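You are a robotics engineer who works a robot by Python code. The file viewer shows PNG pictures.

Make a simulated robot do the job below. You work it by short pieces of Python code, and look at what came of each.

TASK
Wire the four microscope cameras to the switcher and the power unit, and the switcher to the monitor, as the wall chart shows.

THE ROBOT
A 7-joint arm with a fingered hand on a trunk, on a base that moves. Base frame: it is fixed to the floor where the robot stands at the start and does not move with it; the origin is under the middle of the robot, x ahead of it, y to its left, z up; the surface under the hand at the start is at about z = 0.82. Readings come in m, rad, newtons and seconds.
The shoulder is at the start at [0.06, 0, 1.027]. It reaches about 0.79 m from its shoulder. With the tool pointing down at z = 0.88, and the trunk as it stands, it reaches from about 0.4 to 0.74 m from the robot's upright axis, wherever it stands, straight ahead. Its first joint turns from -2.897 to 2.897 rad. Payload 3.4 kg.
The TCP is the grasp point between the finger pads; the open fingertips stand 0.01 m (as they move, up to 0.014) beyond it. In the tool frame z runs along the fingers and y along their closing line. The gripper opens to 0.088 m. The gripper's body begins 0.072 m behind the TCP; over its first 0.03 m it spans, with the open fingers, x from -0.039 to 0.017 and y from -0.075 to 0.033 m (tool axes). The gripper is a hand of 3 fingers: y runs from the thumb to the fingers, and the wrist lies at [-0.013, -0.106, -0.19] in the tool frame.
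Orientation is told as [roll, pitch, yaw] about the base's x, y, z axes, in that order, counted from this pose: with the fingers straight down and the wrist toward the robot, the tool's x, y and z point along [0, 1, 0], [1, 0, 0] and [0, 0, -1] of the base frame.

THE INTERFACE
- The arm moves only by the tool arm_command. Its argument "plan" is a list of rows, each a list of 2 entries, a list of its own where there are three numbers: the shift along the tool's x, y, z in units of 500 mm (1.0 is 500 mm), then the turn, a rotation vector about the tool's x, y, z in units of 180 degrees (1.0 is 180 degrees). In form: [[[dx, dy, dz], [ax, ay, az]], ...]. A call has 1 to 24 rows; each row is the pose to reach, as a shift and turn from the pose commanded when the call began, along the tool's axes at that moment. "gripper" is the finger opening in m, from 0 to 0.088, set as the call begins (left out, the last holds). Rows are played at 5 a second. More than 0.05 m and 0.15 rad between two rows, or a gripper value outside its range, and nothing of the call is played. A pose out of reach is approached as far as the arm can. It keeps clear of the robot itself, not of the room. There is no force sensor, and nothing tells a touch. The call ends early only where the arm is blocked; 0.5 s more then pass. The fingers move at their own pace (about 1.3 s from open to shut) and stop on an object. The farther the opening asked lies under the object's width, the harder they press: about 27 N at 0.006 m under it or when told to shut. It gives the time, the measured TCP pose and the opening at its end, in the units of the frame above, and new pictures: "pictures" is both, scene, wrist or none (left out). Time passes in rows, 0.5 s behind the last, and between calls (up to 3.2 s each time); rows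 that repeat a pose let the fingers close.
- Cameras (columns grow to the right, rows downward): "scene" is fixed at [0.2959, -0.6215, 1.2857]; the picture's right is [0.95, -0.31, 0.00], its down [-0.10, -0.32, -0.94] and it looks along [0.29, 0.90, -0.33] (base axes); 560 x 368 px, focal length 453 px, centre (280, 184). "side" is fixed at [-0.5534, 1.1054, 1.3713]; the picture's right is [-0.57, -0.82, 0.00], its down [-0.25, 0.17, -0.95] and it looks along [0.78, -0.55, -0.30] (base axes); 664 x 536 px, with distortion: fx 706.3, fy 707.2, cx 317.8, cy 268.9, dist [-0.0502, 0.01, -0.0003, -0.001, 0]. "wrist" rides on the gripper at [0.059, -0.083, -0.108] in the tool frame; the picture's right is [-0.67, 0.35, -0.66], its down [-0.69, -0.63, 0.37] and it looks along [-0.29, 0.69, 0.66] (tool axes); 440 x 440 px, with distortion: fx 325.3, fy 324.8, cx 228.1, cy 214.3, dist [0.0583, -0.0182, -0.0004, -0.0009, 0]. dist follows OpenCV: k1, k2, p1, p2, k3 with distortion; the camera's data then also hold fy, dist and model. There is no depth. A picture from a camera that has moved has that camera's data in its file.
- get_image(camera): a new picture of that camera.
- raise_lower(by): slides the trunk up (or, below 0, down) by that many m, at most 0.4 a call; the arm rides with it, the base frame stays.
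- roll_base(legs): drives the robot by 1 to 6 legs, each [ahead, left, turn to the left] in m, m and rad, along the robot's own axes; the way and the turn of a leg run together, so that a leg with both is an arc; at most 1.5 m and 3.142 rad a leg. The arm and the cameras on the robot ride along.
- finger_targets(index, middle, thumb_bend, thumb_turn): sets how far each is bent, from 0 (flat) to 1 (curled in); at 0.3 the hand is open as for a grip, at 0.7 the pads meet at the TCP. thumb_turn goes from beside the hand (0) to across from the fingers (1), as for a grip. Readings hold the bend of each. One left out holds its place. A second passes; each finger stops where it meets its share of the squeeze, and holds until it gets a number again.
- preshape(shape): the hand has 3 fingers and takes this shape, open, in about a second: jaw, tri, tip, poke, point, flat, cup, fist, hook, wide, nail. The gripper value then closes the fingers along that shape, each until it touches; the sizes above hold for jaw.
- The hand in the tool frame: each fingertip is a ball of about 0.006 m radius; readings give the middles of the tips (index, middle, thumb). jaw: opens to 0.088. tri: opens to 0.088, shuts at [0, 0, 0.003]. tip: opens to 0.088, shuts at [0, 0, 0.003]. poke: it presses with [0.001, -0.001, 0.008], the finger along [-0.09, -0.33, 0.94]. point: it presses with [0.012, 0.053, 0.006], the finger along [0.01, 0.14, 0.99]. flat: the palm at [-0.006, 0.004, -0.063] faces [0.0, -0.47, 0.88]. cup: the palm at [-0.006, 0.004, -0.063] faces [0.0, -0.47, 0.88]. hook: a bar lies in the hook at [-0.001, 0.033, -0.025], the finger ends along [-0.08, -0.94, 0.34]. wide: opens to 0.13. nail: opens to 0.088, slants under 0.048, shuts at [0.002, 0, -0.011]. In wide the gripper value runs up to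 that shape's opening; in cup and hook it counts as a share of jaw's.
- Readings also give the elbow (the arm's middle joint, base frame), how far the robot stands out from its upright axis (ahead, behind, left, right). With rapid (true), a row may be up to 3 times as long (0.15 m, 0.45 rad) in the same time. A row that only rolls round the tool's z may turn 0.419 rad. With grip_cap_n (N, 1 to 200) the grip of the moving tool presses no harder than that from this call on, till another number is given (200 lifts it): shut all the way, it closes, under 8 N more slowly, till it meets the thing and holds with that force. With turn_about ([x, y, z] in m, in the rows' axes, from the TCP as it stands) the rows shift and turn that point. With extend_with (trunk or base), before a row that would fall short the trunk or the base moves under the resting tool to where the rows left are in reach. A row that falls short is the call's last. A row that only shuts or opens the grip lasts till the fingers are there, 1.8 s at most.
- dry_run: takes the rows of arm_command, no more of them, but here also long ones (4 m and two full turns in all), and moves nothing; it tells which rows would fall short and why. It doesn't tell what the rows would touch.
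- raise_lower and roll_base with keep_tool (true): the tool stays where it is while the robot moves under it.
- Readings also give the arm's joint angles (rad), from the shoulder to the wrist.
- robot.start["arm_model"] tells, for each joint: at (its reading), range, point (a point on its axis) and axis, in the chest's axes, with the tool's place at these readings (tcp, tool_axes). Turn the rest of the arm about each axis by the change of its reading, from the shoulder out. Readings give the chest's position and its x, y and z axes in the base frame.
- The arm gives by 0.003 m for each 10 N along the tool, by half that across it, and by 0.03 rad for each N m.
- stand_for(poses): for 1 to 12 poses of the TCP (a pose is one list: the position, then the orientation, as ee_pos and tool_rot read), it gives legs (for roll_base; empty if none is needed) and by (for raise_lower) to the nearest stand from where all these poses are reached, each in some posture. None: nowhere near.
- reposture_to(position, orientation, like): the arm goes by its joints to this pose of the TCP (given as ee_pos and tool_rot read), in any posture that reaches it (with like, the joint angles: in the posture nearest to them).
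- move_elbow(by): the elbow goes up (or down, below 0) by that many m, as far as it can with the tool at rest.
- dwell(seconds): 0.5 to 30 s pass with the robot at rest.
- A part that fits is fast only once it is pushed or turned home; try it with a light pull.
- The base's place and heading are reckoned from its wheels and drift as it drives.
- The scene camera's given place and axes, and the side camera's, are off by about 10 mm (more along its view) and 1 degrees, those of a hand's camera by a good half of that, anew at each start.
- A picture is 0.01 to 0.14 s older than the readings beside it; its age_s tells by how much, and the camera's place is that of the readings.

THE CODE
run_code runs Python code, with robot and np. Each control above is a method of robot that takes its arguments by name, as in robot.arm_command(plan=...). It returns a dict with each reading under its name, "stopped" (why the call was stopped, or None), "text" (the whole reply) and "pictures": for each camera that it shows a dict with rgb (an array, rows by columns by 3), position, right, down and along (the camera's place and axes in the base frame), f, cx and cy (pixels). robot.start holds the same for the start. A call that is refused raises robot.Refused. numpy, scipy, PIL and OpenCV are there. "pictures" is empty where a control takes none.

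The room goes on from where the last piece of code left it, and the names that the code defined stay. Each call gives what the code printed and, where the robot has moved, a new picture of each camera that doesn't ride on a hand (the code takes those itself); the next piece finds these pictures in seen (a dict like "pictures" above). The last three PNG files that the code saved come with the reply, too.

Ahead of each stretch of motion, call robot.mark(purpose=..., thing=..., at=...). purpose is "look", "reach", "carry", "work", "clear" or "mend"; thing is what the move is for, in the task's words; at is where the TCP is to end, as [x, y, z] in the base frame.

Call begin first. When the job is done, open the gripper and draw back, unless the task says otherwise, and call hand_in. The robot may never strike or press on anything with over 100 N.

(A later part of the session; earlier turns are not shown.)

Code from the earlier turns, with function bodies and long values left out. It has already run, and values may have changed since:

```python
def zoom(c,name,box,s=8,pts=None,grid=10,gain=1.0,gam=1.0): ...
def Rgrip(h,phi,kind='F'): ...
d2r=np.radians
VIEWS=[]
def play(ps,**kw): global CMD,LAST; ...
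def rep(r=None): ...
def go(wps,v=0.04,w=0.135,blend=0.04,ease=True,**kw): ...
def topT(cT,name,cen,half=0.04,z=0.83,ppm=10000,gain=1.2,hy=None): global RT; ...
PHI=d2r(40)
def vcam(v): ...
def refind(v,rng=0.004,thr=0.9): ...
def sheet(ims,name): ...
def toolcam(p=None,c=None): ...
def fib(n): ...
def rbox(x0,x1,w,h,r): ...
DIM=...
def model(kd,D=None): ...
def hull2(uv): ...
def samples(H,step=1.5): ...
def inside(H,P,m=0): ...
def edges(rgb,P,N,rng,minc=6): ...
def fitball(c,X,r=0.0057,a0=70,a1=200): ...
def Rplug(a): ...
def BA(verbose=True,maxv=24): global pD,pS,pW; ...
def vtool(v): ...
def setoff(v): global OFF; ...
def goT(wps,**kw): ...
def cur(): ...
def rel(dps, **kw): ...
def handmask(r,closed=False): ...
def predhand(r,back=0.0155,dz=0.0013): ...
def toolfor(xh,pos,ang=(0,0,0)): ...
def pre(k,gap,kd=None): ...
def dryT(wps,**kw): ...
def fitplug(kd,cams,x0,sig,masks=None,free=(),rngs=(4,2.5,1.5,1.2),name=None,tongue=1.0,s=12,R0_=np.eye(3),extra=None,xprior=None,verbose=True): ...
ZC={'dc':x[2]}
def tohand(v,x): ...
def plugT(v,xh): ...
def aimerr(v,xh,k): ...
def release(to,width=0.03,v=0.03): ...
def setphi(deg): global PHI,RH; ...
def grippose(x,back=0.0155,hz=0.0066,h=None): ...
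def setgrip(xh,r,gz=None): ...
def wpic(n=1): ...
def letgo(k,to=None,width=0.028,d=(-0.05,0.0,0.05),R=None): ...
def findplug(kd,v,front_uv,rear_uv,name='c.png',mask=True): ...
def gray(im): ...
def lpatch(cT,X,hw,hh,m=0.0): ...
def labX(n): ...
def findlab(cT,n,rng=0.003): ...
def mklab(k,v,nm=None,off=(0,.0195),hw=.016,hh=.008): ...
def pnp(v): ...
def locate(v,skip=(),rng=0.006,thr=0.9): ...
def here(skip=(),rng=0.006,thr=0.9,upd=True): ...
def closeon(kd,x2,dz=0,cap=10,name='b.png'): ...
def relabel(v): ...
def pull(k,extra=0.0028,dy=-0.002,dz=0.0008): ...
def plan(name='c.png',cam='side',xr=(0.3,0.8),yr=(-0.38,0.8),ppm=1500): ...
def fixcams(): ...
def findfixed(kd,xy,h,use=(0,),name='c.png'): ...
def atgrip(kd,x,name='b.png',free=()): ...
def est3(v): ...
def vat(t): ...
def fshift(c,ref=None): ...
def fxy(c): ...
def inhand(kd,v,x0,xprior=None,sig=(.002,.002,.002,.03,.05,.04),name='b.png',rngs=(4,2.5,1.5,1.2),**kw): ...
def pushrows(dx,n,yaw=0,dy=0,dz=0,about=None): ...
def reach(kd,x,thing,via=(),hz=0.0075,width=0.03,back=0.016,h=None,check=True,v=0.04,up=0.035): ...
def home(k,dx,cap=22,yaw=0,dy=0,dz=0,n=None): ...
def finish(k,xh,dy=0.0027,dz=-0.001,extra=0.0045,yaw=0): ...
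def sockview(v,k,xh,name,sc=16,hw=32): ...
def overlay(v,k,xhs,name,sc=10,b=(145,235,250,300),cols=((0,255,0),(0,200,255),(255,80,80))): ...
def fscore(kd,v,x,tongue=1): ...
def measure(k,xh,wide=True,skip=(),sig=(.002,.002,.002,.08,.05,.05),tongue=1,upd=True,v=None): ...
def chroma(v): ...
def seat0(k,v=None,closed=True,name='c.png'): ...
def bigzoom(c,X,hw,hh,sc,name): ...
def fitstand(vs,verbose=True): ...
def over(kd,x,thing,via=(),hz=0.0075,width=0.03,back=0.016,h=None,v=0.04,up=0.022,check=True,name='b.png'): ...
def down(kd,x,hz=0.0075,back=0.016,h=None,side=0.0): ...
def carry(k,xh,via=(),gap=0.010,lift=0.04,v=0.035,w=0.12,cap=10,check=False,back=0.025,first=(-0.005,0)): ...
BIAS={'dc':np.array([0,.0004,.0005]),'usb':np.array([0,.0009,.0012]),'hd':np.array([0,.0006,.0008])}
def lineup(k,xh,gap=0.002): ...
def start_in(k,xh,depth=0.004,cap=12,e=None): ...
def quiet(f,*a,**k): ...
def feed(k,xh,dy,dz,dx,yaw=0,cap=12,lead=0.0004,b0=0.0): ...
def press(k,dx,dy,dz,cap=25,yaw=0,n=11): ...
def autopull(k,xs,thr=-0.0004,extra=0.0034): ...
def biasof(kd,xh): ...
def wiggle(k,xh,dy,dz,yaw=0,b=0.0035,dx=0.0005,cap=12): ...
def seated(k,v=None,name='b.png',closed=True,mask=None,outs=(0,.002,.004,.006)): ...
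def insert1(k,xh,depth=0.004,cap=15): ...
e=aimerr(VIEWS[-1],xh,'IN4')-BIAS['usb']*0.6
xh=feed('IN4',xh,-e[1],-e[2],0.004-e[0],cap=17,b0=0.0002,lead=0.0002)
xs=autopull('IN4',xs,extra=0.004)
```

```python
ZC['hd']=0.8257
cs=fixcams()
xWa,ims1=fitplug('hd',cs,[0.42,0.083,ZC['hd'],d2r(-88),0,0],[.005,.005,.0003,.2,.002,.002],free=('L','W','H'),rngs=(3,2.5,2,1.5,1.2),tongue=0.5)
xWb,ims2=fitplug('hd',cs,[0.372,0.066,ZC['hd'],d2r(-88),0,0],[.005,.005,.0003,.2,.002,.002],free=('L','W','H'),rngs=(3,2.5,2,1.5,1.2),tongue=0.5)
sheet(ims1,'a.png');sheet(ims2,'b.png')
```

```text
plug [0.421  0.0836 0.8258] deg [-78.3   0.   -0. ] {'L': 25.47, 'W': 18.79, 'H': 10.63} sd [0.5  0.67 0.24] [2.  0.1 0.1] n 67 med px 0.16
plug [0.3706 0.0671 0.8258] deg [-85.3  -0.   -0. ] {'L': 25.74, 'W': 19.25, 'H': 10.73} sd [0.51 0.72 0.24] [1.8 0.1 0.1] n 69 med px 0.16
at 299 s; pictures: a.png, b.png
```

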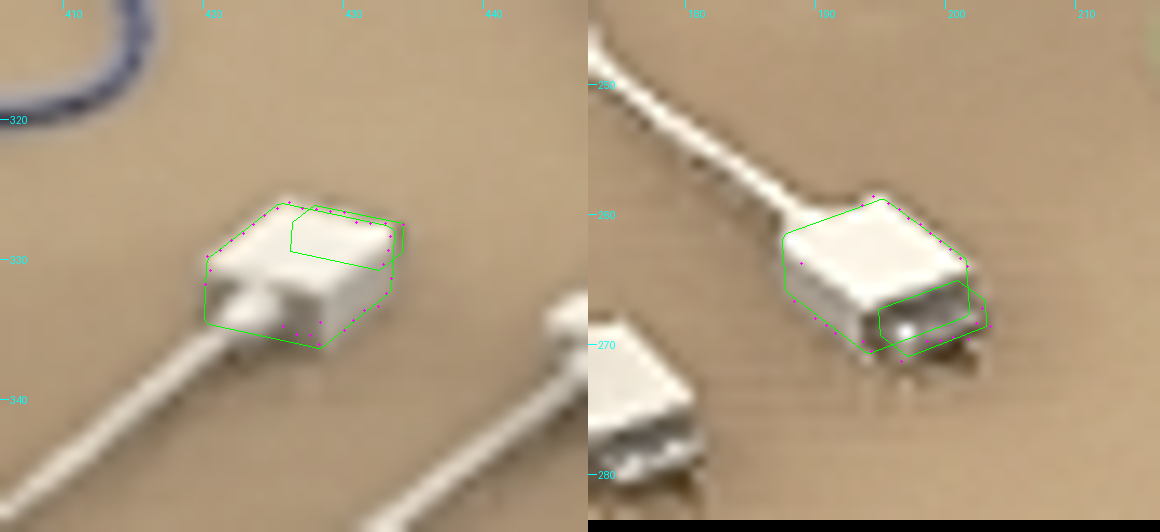

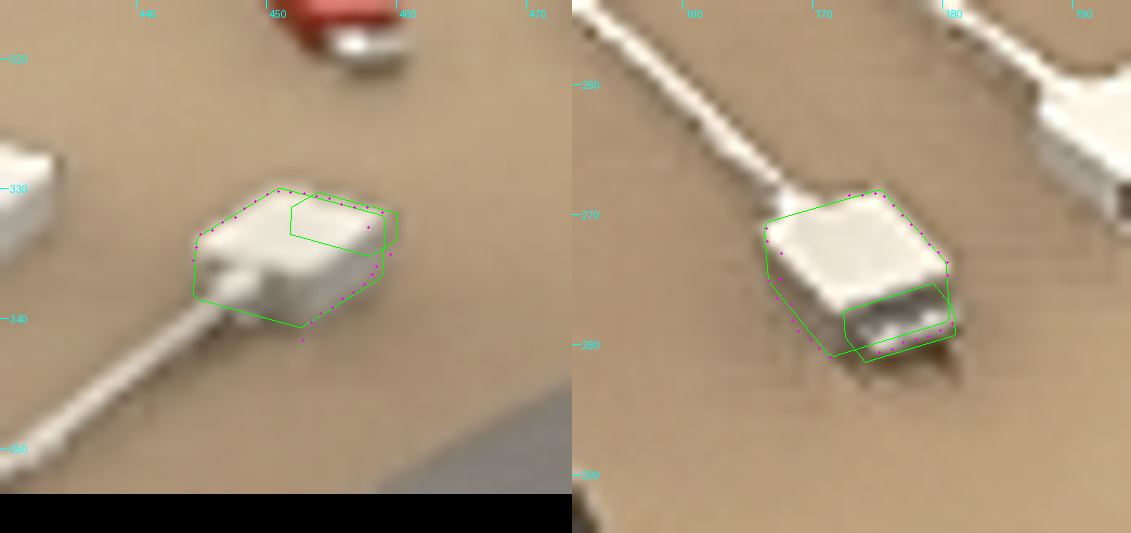

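```python
DIM['hd'].update(L=0.0265,W=0.0195,H=0.0106)
G=grippose(xWa,0.017,0.0078,None)
via=[(np.array([0.52,0.16,0.93]),Rgrip(d2r(-52),PHI))]
dryT(via+[(G[0]+[0,0,0.024]-0.008*G[1][:,2],G[1]),G])
dryT(via+[(G[0]+[0,0,0.024]-0.008*G[1][:,2],G[1]),G,(G[0]+[0,0,0.05],G[1]),(np.array([0.58,0.12,0.93]),Rgrip(d2r(-30),PHI)),(np.array([0.73,0.163,0.91]),Rgrip(0,PHI))])
```

```text
11 every row is in reach
fingertips at the last pose, as now bent (base frame): [[0.373, 0.167, 0.83], [0.381, 0.208, 0.856], [0.41, 0.183, 0.829]]
22 every row is in reach
fingertips at the last pose, as now bent (base frame): [[0.693, 0.274, 0.909], [0.655, 0.29, 0.936], [0.686, 0.313, 0.908]]
at 299 s; pictures: scene, side
```

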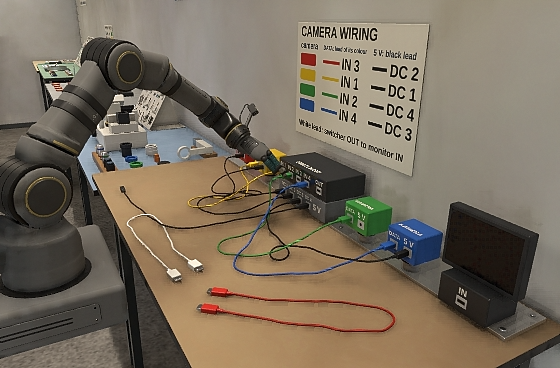

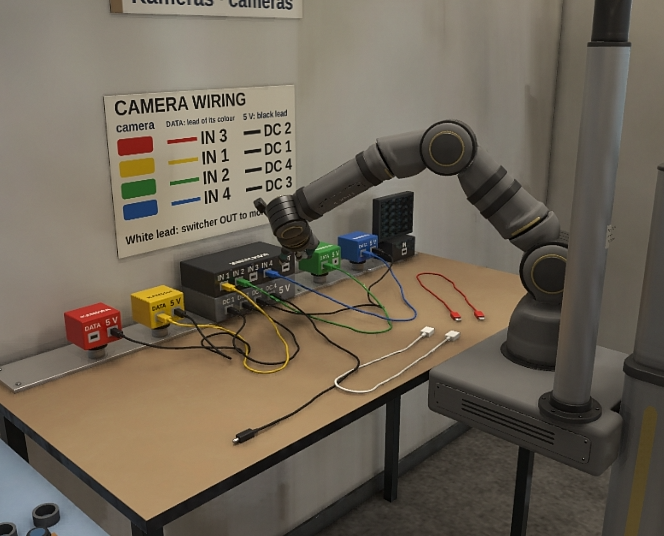

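```python
OFF=(np.array([-.0005,-.0013,-.0018]),np.eye(3))
xWa[3]=d2r(-80)
x1=over('hd',xWa[:6],"white lead, first plug",via=via,width=0.034,hz=0.0078,back=0.017,up=0.02,check=False)
print(x1); vW1=VIEWS[-1]
```

```text
t 302.2 T [0.4161 0.1079 0.8571] err mm [-1.1 -0.9 -1.3] mrad [-0.   0.  -1.6] w 0.0325 q [-0.375, 0.562, 0.01, 1.986, 2.731, -1.475, 0.705] chest z 1.0261
here [0.4172 0.1061 0.8565] off [-0.  -2.7 -1.9] [] [] res 0 d [0. 0. 0. 0. 0. 0.] sd [0.8 0.8 0.8]
plug [0.4227 0.083  0.8258] deg [-78.8  -0.   -0. ] {} sd [0.12 0.11 0.2 ] [0.3 0.1 0.1] n 145 med px 0.16
[ 0.4227  0.083   0.8258 -1.3755 -0.0001 -0.    ]
at 302 s; pictures: scene, side, a.png, b.png
```

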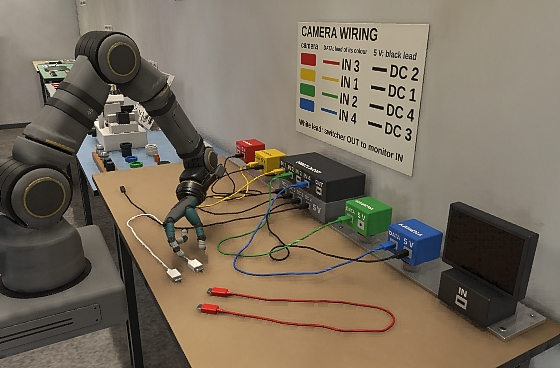

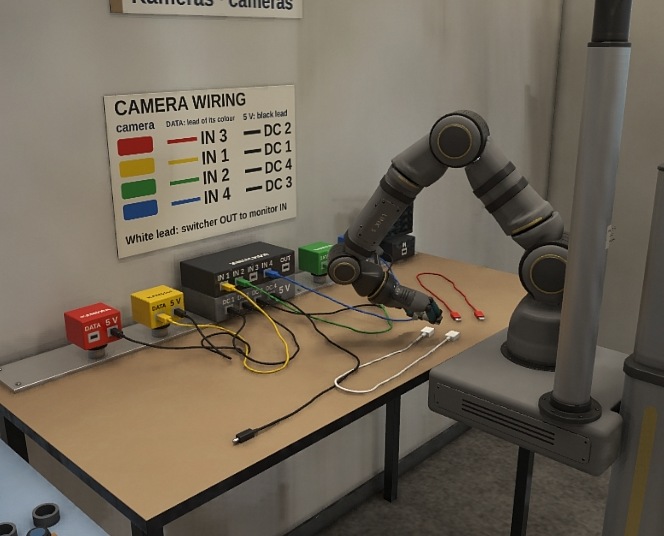

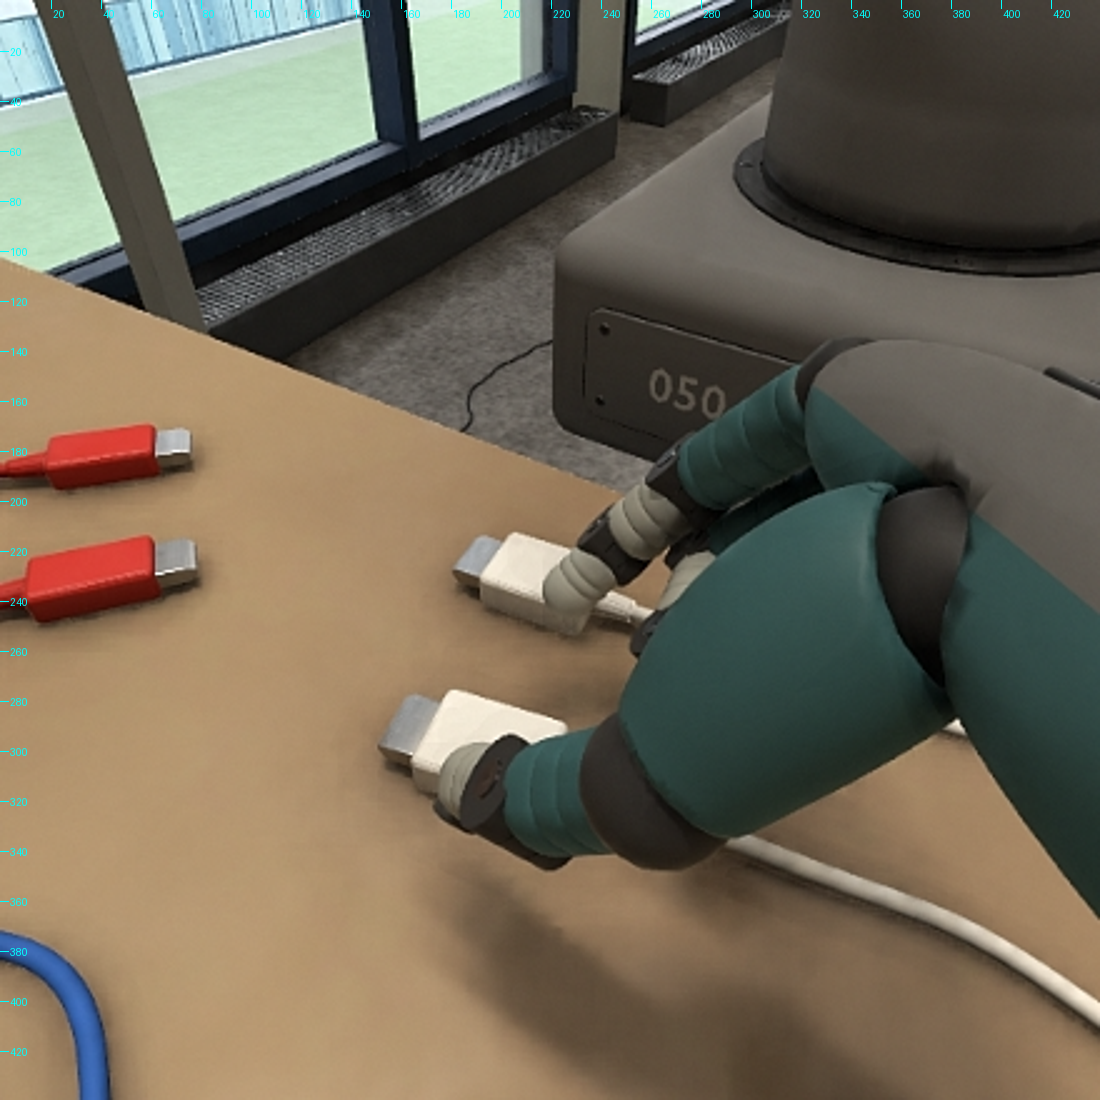

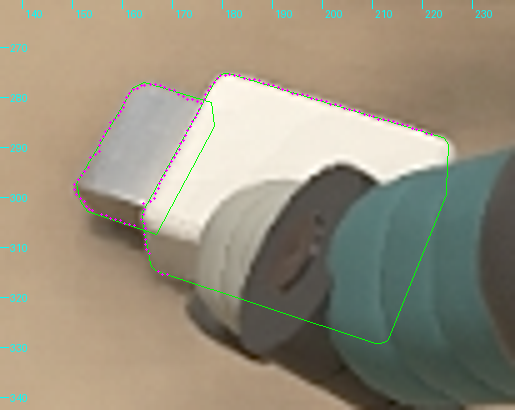

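```python
x2=down('hd',x1,0.0078,0.017,None); vW2=VIEWS[-1]
xf,_=fitplug('hd',[vcam(vW1),vcam(vW2)],x2[:6],[.003,.003,.0003,.1,.002,.002],[handmask(vW1['r']),handmask(vW2['r'])],free=('L','W','H','tl','tw','th'),rngs=(2,1.5,1.2),name='c.png')
zoom(vW2['c'],'a.png',(0,100,440,440),3,grid=20)
# red plugs as a height gauge
for vv in (vW1,vW2):
    for xy in ((0.412,-0.004),(0.378,-0.045)):
        xr,_=fitplug('usb',[vcam(vv)],[xy[0],xy[1],ZC['usb'],d2r(143),0,0],[.004,.004,.0002,.15,.002,.002],[handmask(vv['r'])],rngs=(12,9,7,5,3,1.5,1.2))
        xr,_=fitplug('usb',[vcam(vv)],xr,[.004,.004,.003,.15,.002,.002],[handmask(vv['r'])],rngs=(1.5,1.2))
```

```text
t 303.1 T [0.4185 0.1025 0.832 ] err mm [-0.6 -1.7 -0.5] mrad [-5.2  4.6 -4.7] w 0.0325 q [-0.37, 0.635, 0.009, 1.977, 2.707, -1.408, 0.719] chest z 1.0261
here [0.4191 0.1016 0.8306] off [ 0.  -2.6 -1.9] [] [] res 0 d [0. 0. 0. 0. 0. 0.] sd [0.8 0.8 0.8]
plug [0.4227 0.0835 0.8257] deg [-79.4   0.    0. ] {} sd [0.11 0.11 0.17] [0.2 0.1 0.1] n 193 med px 0.16
balls in plug frame [[-16.0, -22.9, 2.7], [-16.5, 23.2, 2.5]] height [7.6 7.5]
 z by size - rest z, mm -0.71
plug [0.4223 0.0829 0.8251] deg [-79.2   0.    0. ] {'L': 27.48, 'W': 19.74, 'H': 10.4, 'tl': 8.75, 'tw': 14.18, 'th': 4.18} sd [0.15 0.14 0.25] [0.2 0.1 0.1] n 331 med px 0.19
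plug [ 0.4168 -0.0076  0.8251] deg [140.  -0.  -0.] {} sd [0.12 0.22 0.18] [0.3 0.1 0.1] n 170 med px 0.17
plug [ 0.4162 -0.0091  0.8238] deg [140.  -0.  -0.] {} sd [0.24 0.5  0.45] [0.3 0.1 0.1] n 168 med px 0.17
plug [ 0.3833 -0.047   0.8251] deg [137.3  -0.   -0. ] {} sd [0.17 0.29 0.19] [0.5 0.1 0.1] n 140 med px 0.19
plug [ 0.3823 -0.049   0.8237] deg [137.4  -0.1  -0. ] {} sd [0.41 0.77 0.55] [0.5 0.1 0.1] n 140 med px 0.15
plug [ 0.4167 -0.0067  0.8249] deg [140.4  -0.1  -0.1] {} sd [0.14 0.25 0.18] [0.4 0.1 0.1] n 182 med px 0.28
plug [ 0.4156 -0.0092  0.8231] deg [140.4  -0.1  -0. ] {} sd [0.23 0.47 0.35] [0.4 0.1 0.1] n 177 med px 0.19
plug [ 0.3833 -0.0458  0.8249] deg [137.6  -0.1  -0.1] {} sd [0.21 0.32 0.19] [0.5 0.1 0.1] n 147 med px 0.24
plug [ 0.3816 -0.0489  0.823 ] deg [137.6  -0.1  -0.1] {} sd [0.39 0.71 0.44] [0.5 0.1 0.1] n 148 med px 0.17
at 303 s; pictures: scene, side, b.png, c.png, a.png
```

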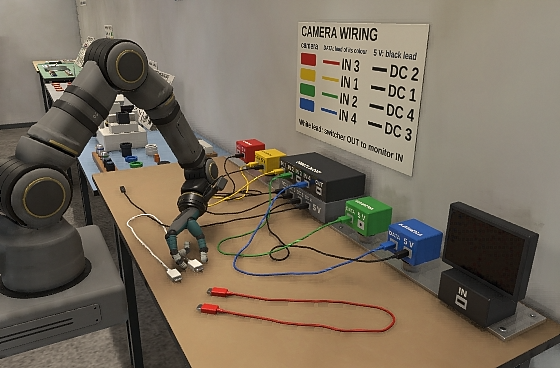

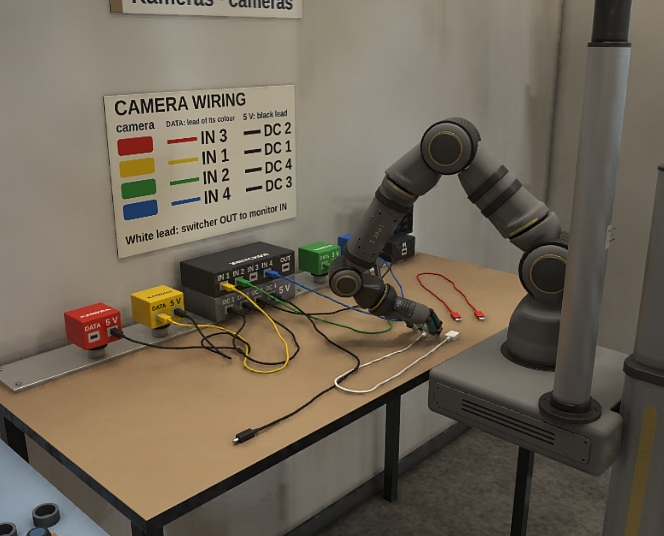

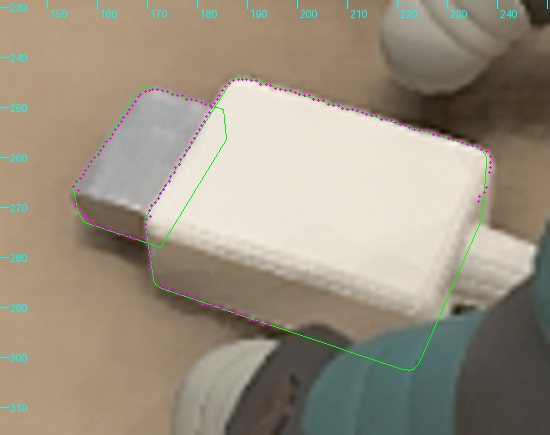

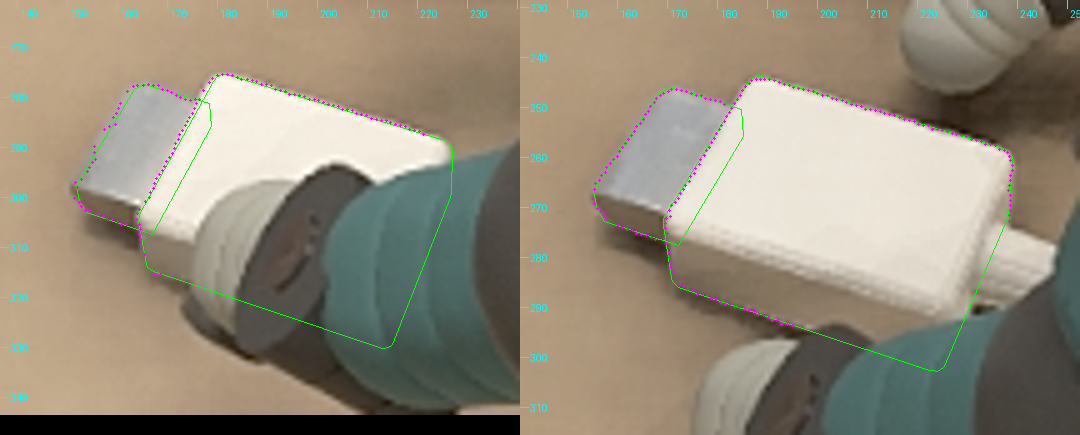

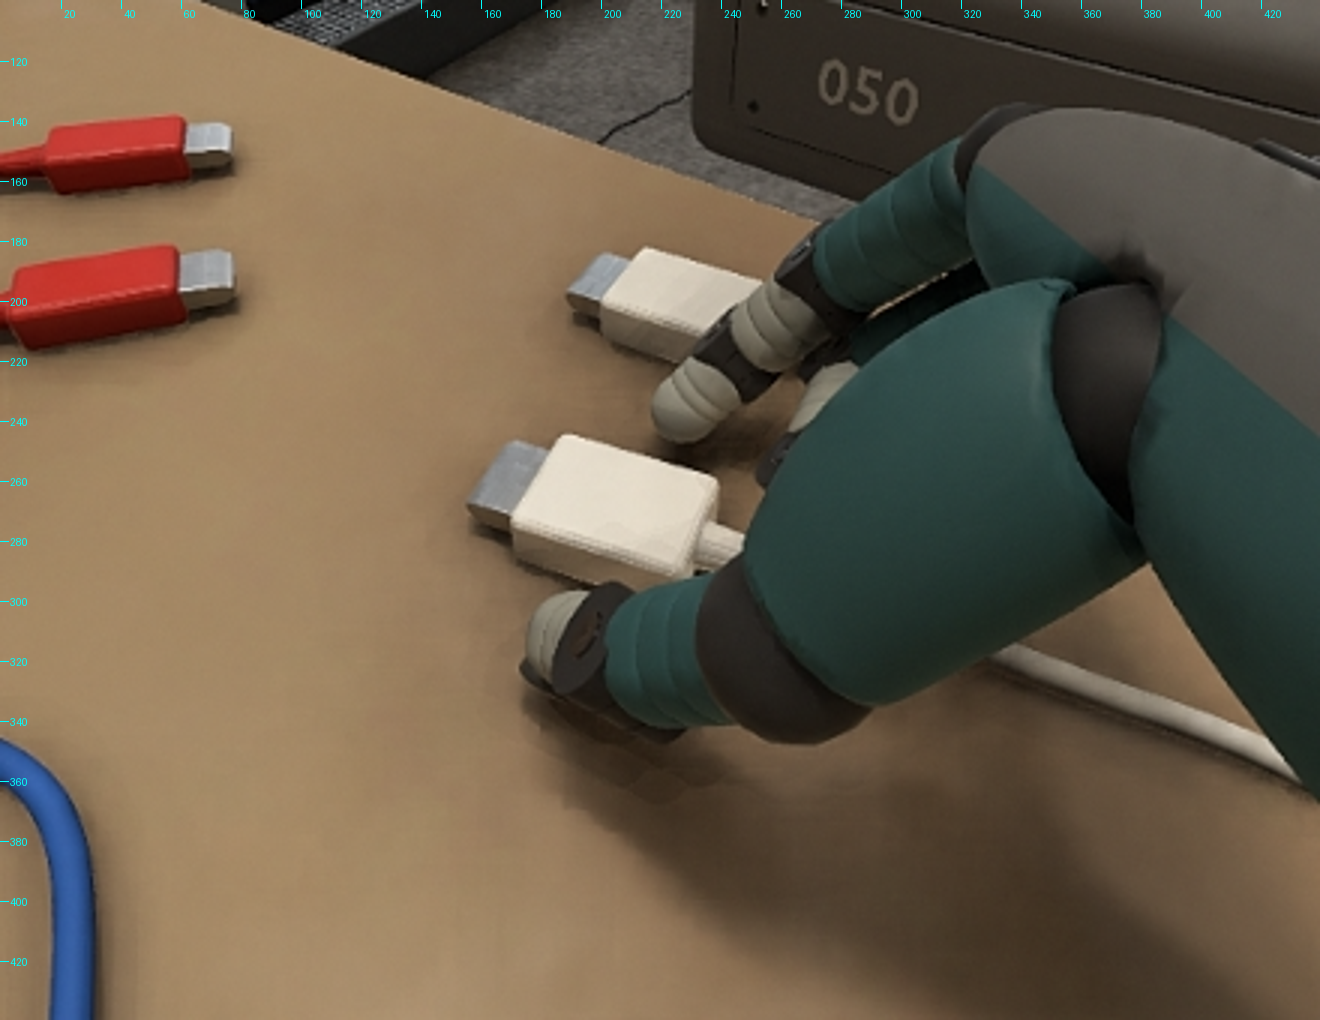

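```python
DIM['hd'].update(L=0.0274,W=0.0196,H=0.0106,tl=0.009,tw=0.0141,th=0.0044);ZC['hd']=0.8258
x2=atgrip('hd',x2)
xh=closeon('hd',x2,dz=-0.0008,cap=12)
biasof('hd',xh)
OFF=(np.array([.0001,-.0020,-.0018]),np.eye(3))
xc=xh.copy(); xc[4]=xh[4]+d2r(-3)
via=[(np.array([0.55,0.115,0.925]),Rgrip(d2r(-40),PHI))]
carry('OUT',xc,via,check=True,lift=0.05,back=0.02,first=(0.012,-0.005))
```

```text
here [0.4191 0.1016 0.8306] off [ 0.  -2.6 -1.9] [] [] res 0 d [0. 0. 0. 0. 0. 0.] sd [0.8 0.8 0.8]
plug [0.4225 0.0832 0.8253] deg [-79.4   0.1   0. ] {} sd [0.11 0.09 0.16] [0.2 0.1 0.1] n 199 med px 0.15
balls in plug frame [[-16.2, -22.7, 3.0], [-16.8, 23.4, 2.8]] height [7.6 7.5]
 z by size - rest z, mm -1.12
t 304.7 T [0.4177 0.1015 0.8308] err mm [-1.4 -2.7 -0.9] mrad [-3.8  2.8 -3.7] w 0.0168 q [-0.37, 0.637, 0.009, 1.977, 2.707, -1.407, 0.719] chest z 1.0261
[[0.0, 0.014, 0.0031], [-0.0072, -0.0031, -0.0451], [0.0007, -0.013, 0.0023]] [0.  0.  2.3]
here [0.419  0.102  0.8307] off [ 0.  -2.6 -1.9] [] [] res 0 d [0. 0. 0. 0. 0. 0.] sd [0.8 0.8 0.8]
plug [0.4221 0.0831 0.8254] deg [-79.8   0.7   0.4] {} sd [0.1  0.09 0.14] [0.4 0.4 0.8] n 153 med px 0.17
 in hand [0.0107 0.0005 0.0167] [-0.9  0.7  0.4] balls [[-16.9, -13.7, 2.9], [-17.3, 13.3, 3.7]] {'g': array([-0.0171,  0.    ,  0.0033]), 'z': np.float64(0.0027008415785009406)}
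 bias tip [ 0.03 -0.1  -0.26] face [ 0.03 -0.11 -0.14] deg [0.  0.8 0.3]
14 every row is in reach
fingertips at the last pose, as now bent (base frame): [[0.684, 0.278, 0.91], [0.645, 0.288, 0.942], [0.678, 0.305, 0.91]]
at 305 s; pictures: scene, side, b.png
```

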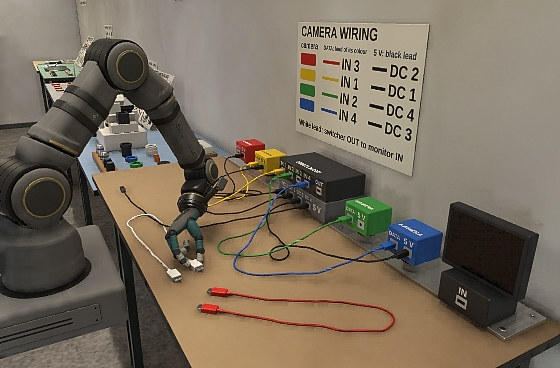

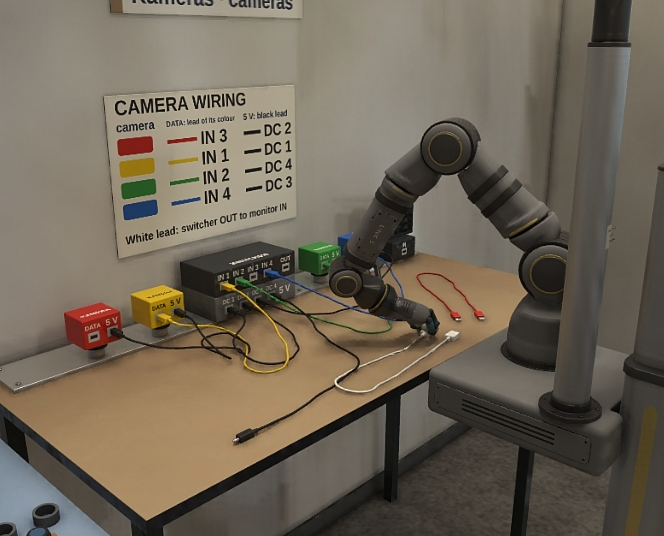

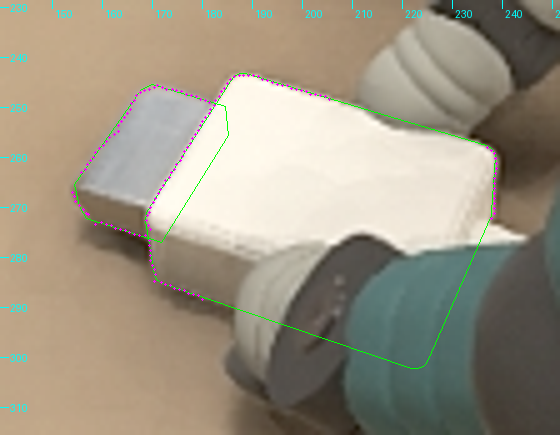

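```python
r=carry('OUT',xc,via,lift=0.05,back=0.02,first=(0.012,-0.005),cap=17)
xh=measure('OUT',xc)
```

```text
t 308.0 T [0.723  0.1657 0.9105] err mm [ 1.   0.3 -2.5] mrad [-4.2  6.6 -3.9] w 0.0151 q [-0.298, 0.684, 0.042, 1.524, 1.957, -0.948, -0.264] chest z 1.0269
[[0.0005, 0.0146, 0.0034], [-0.0066, -0.0014, -0.0492], [0.0019, -0.0133, 0.0019]] [-0.1  0.   4.2]
here [0.7228 0.163  0.9107] off [ 0.8 -2.3 -2.3] ['OUT', 'gP'] ['LOUT', 'LgD', 'L5V'] res 0.35 d [ 1.3  1.3  0.4 -1.  -0.3 -0.3] sd [0.24 0.21 0.28]
 scores [0.07 0.74 0.74]
plug [0.0139 0.0009 0.0156] deg [-1.1 -6.6  4.5] {} sd [0.11 0.19 0.26] [0.4 0.6 0.9] n 162 med px 0.16
 balls in plug [[-17.7, -13.9, 3.2], [-18.0, 14.1, 3.1]] y img 1.02 read 0.65 [0.9  0.96] prior res [-0.06]
 tip - socket mm [-7.57 -0.8   2.82] plug deg [-0.4 -3.7  3.7]
at 308 s; pictures: scene, side, b.png, a.png
```

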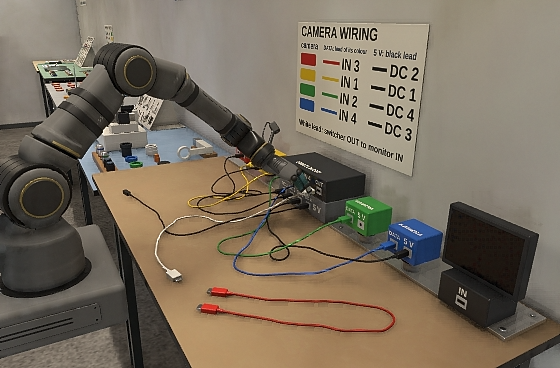

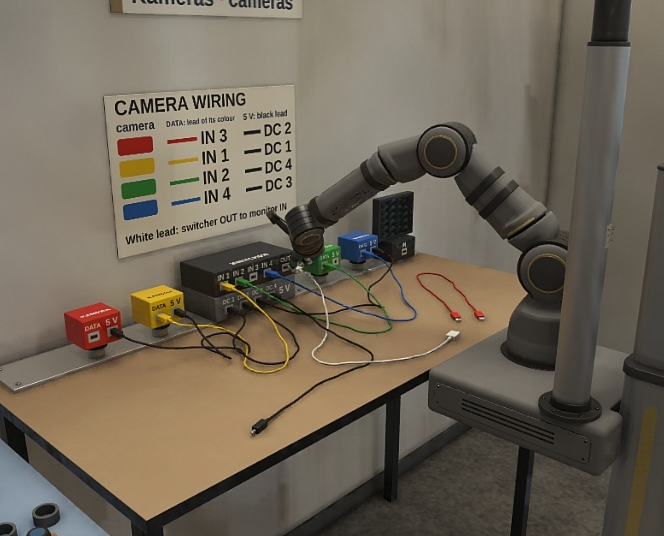

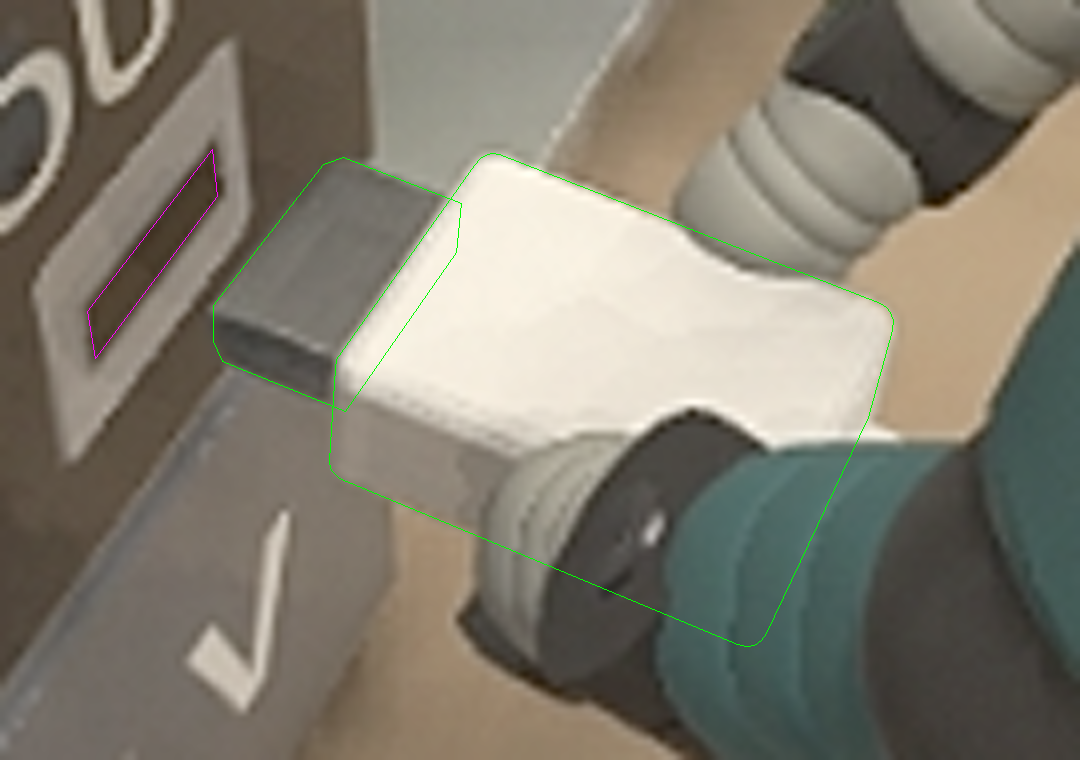

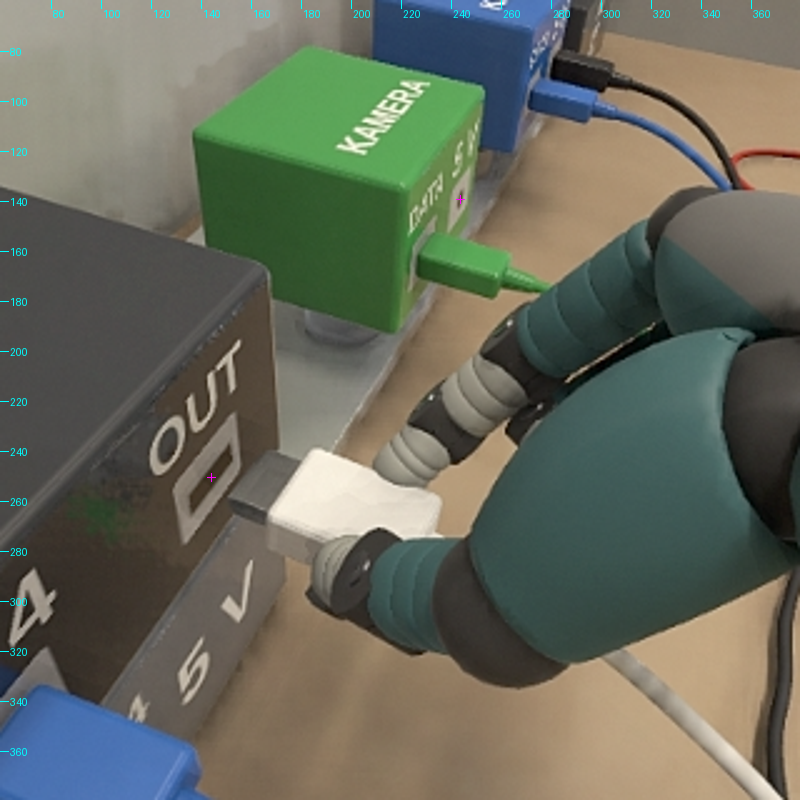

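```python
BIAS['hd']=np.array([0,-0.0001,-0.0002])
xh=insert1('OUT',xh,cap=17)
```

```text
t 309.1 T [0.728  0.1665 0.9108] err mm [ 0.3  0.4 -1.1] mrad [ 0.8 -0.8  1.2] w 0.0155 q [-0.3, 0.737, 0.052, 1.438, 1.977, -1.014, -0.37] chest z 1.0269
[[0.0004, 0.0132, 0.0025], [-0.0066, -0.0014, -0.0492], [0.001, -0.0127, 0.0023]]
here [0.7282 0.1637 0.9096] off [ 0.4 -2.4 -2.3] ['OUT', 'gP'] ['LIN4', 'LOUT', 'L5V'] res 0.7 d [ 0.2  1.6 -0.4  0.2  0.4 -0.3] sd [0.2  0.17 0.2 ]
 scores [0.37 0.68 0.68]
plug [0.0127 0.0005 0.0155] deg [-1.3 -6.4  4.3] {} sd [0.08 0.16 0.23] [0.3 0.4 0.7] n 152 med px 0.11
 balls in plug [[-17.3, -12.8, 4.3], [-17.5, 13.1, 3.0]] y img 0.88 read 0.25 [0.89 0.97] prior res [-0.16]
 tip - socket mm [-3.39  0.26 -0.53] plug deg [ 0.1 -0.4  0.1]
 tip - socket mm [-3.39  0.26 -0.53] plug deg [ 0.1 -0.4  0.1]
 tip - socket mm [-2.37 -0.01  0.14] plug deg [ 0.2 -0.6  0.3]
NOT STARTED
at 309 s; pictures: scene, side, b.png, a.png
```

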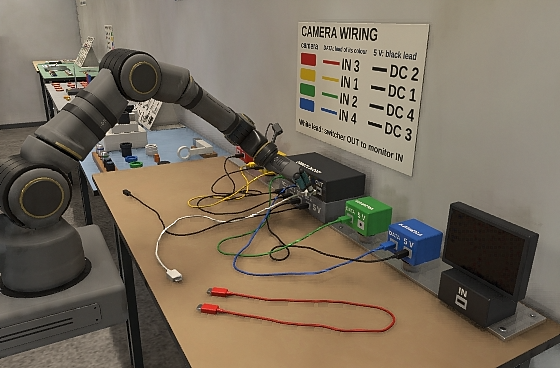

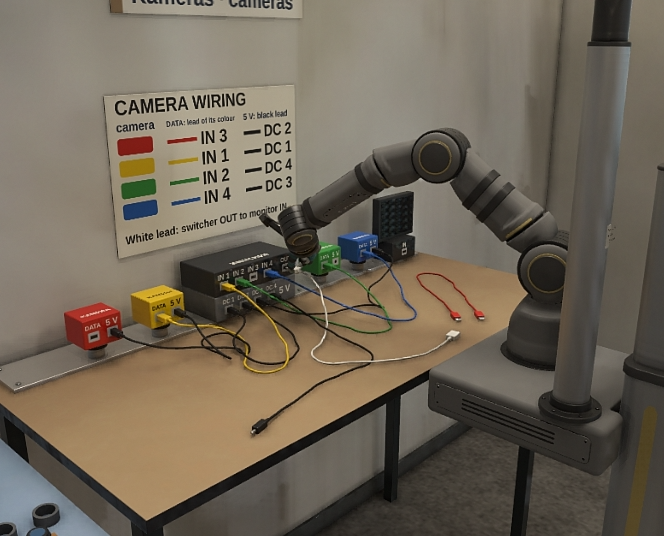

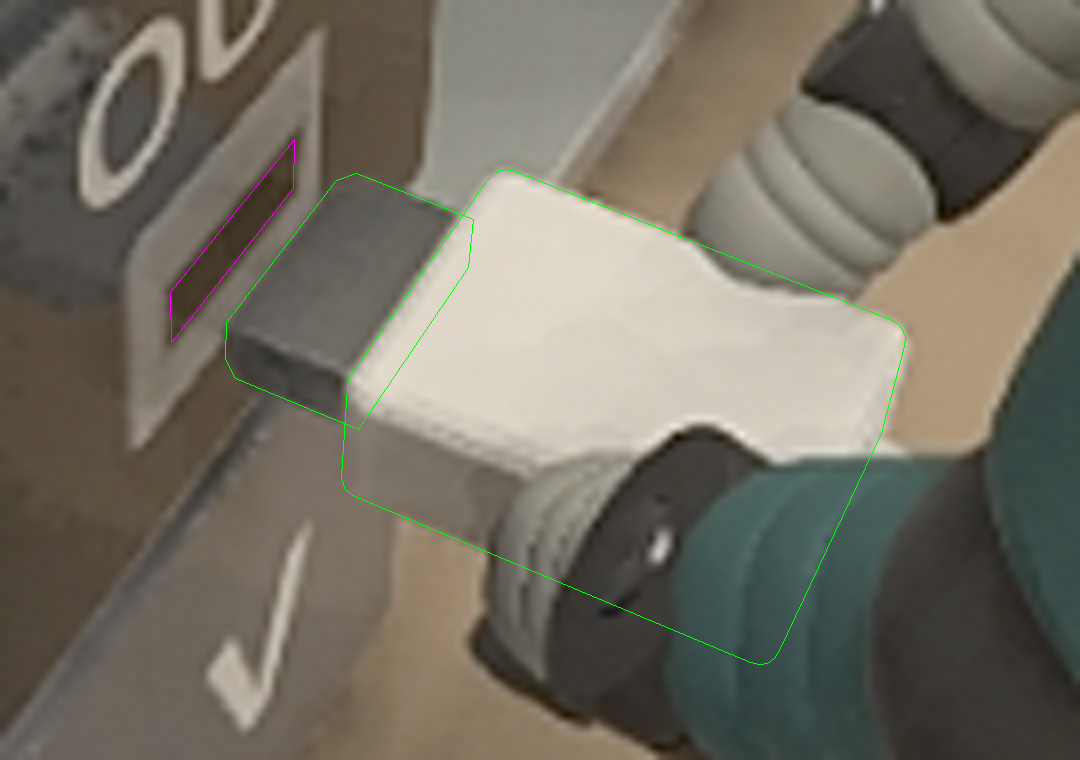

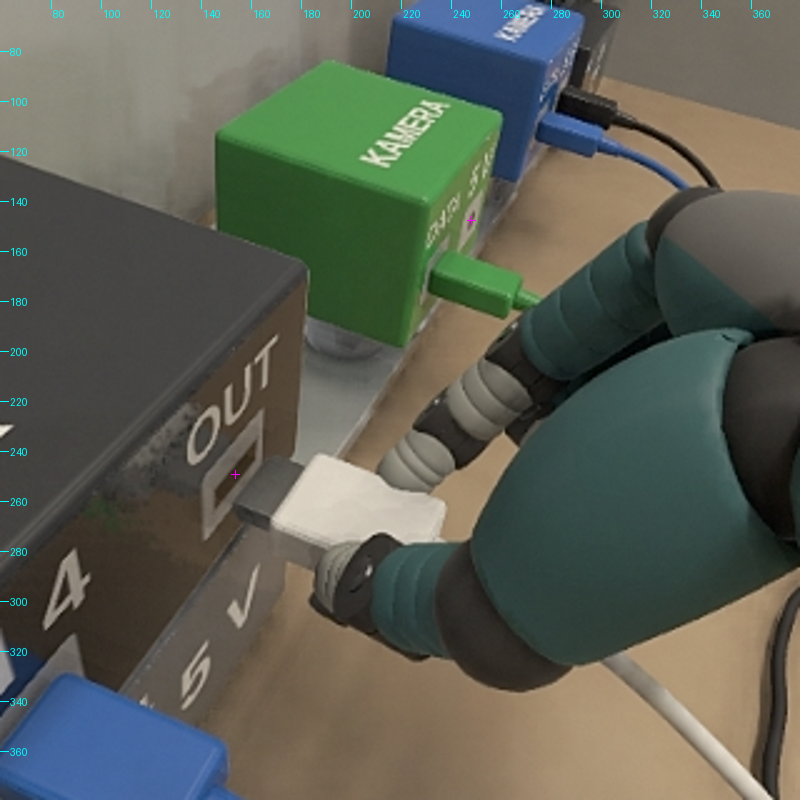

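```python
xh=measure('OUT',xh,skip=('OUT',),upd=False,sig=(.001,.001,.001,.02,.02,.02))
e=aimerr(VIEWS[-1],xh,'OUT')-BIAS['hd'];print(e*1e3)
```

```text
here [0.7282 0.1637 0.9096] off [ 0.4 -2.4 -2.3] ['gP'] ['LIN4', 'LOUT', 'L5V'] res 0.67 d [ 0.2  1.6 -0.4  0.2  0.4 -0.3] sd [0.21 0.17 0.22]
 scores [0.68 0.68 0.68]
plug [0.0127 0.0005 0.0155] deg [-1.3 -6.4  4.2] {} sd [0.09 0.16 0.23] [0.3 0.4 0.7] n 151 med px 0.12
 balls in plug [[-17.3, -12.8, 4.3], [-17.5, 13.1, 3.0]] y img 0.88 read 0.25 [0.89 0.97] prior res [-0.16]
 tip - socket mm [-3.4   0.26 -0.5 ] plug deg [ 0.1 -0.4  0. ]
 tip - socket mm [-3.4   0.26 -0.5 ] plug deg [ 0.1 -0.4  0. ]
[-3.3984  0.356  -0.2974]
at 309 s; pictures: b.png, a.png
```

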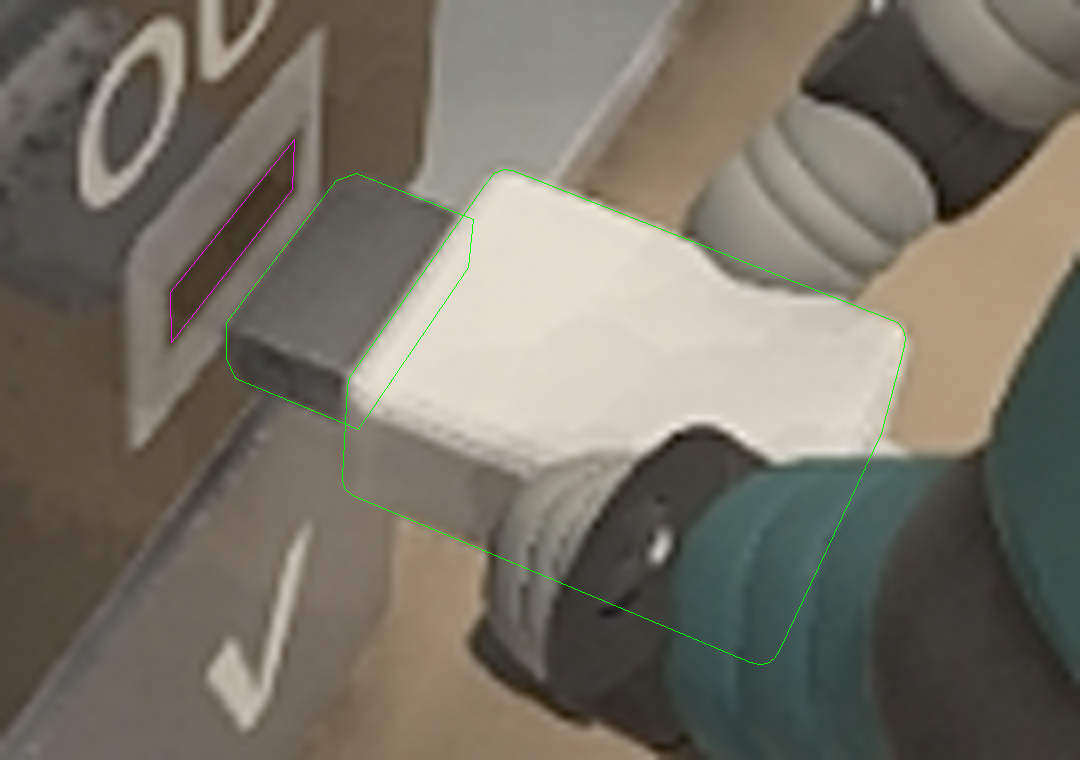

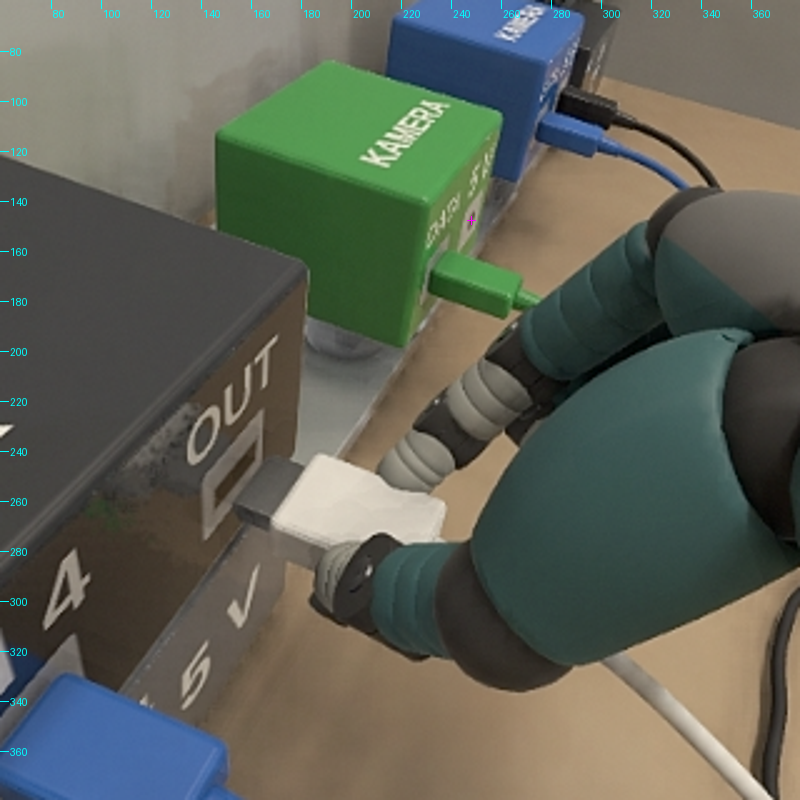

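```python
xh=feed('OUT',xh,-e[1],-e[2],0.004-e[0],cap=17,b0=0.0004,lead=0.0002)
```

```text
t 310.1 T [0.7343 0.1645 0.9123] err mm [-0.9 -1.4  0.2] mrad [-1.3  0.2  0.2] w 0.0159 q [-0.293, 0.756, 0.054, 1.401, 1.984, -1.021, -0.391] chest z 1.0271
[[0.0004, 0.0132, 0.0025], [-0.0066, -0.0014, -0.0492], [0.0, -0.0129, 0.0016]]
here [0.7335 0.1632 0.9105] off [ 0.4 -2.4 -2.3] [] ['LIN4', 'LOUT', 'L5V'] res 0.28 d [ 4.   1.7 -0.1  0.5 -0.8  0.7] sd [0.22 0.22 0.24]
 scores [0.62 0.62 0.62]
plug [ 0.0118 -0.0001  0.0152] deg [ 1.4 -6.   2.9] {} sd [0.19 0.26 0.37] [0.6 0.9 1.4] n 86 med px 0.17
 balls in plug [[-17.0, -12.7, 4.2], [-17.2, 13.4, 3.3]] y img 1.06 read 0.15 [0.88 0.96] prior res [-0.07]
 tip - socket mm [ 0.99  0.72 -0.03] plug deg [ 2.7  0.2 -1.2]
 give [-2.  -0.3  0.7]
at 310 s; pictures: scene, side, b.png, a.png
```

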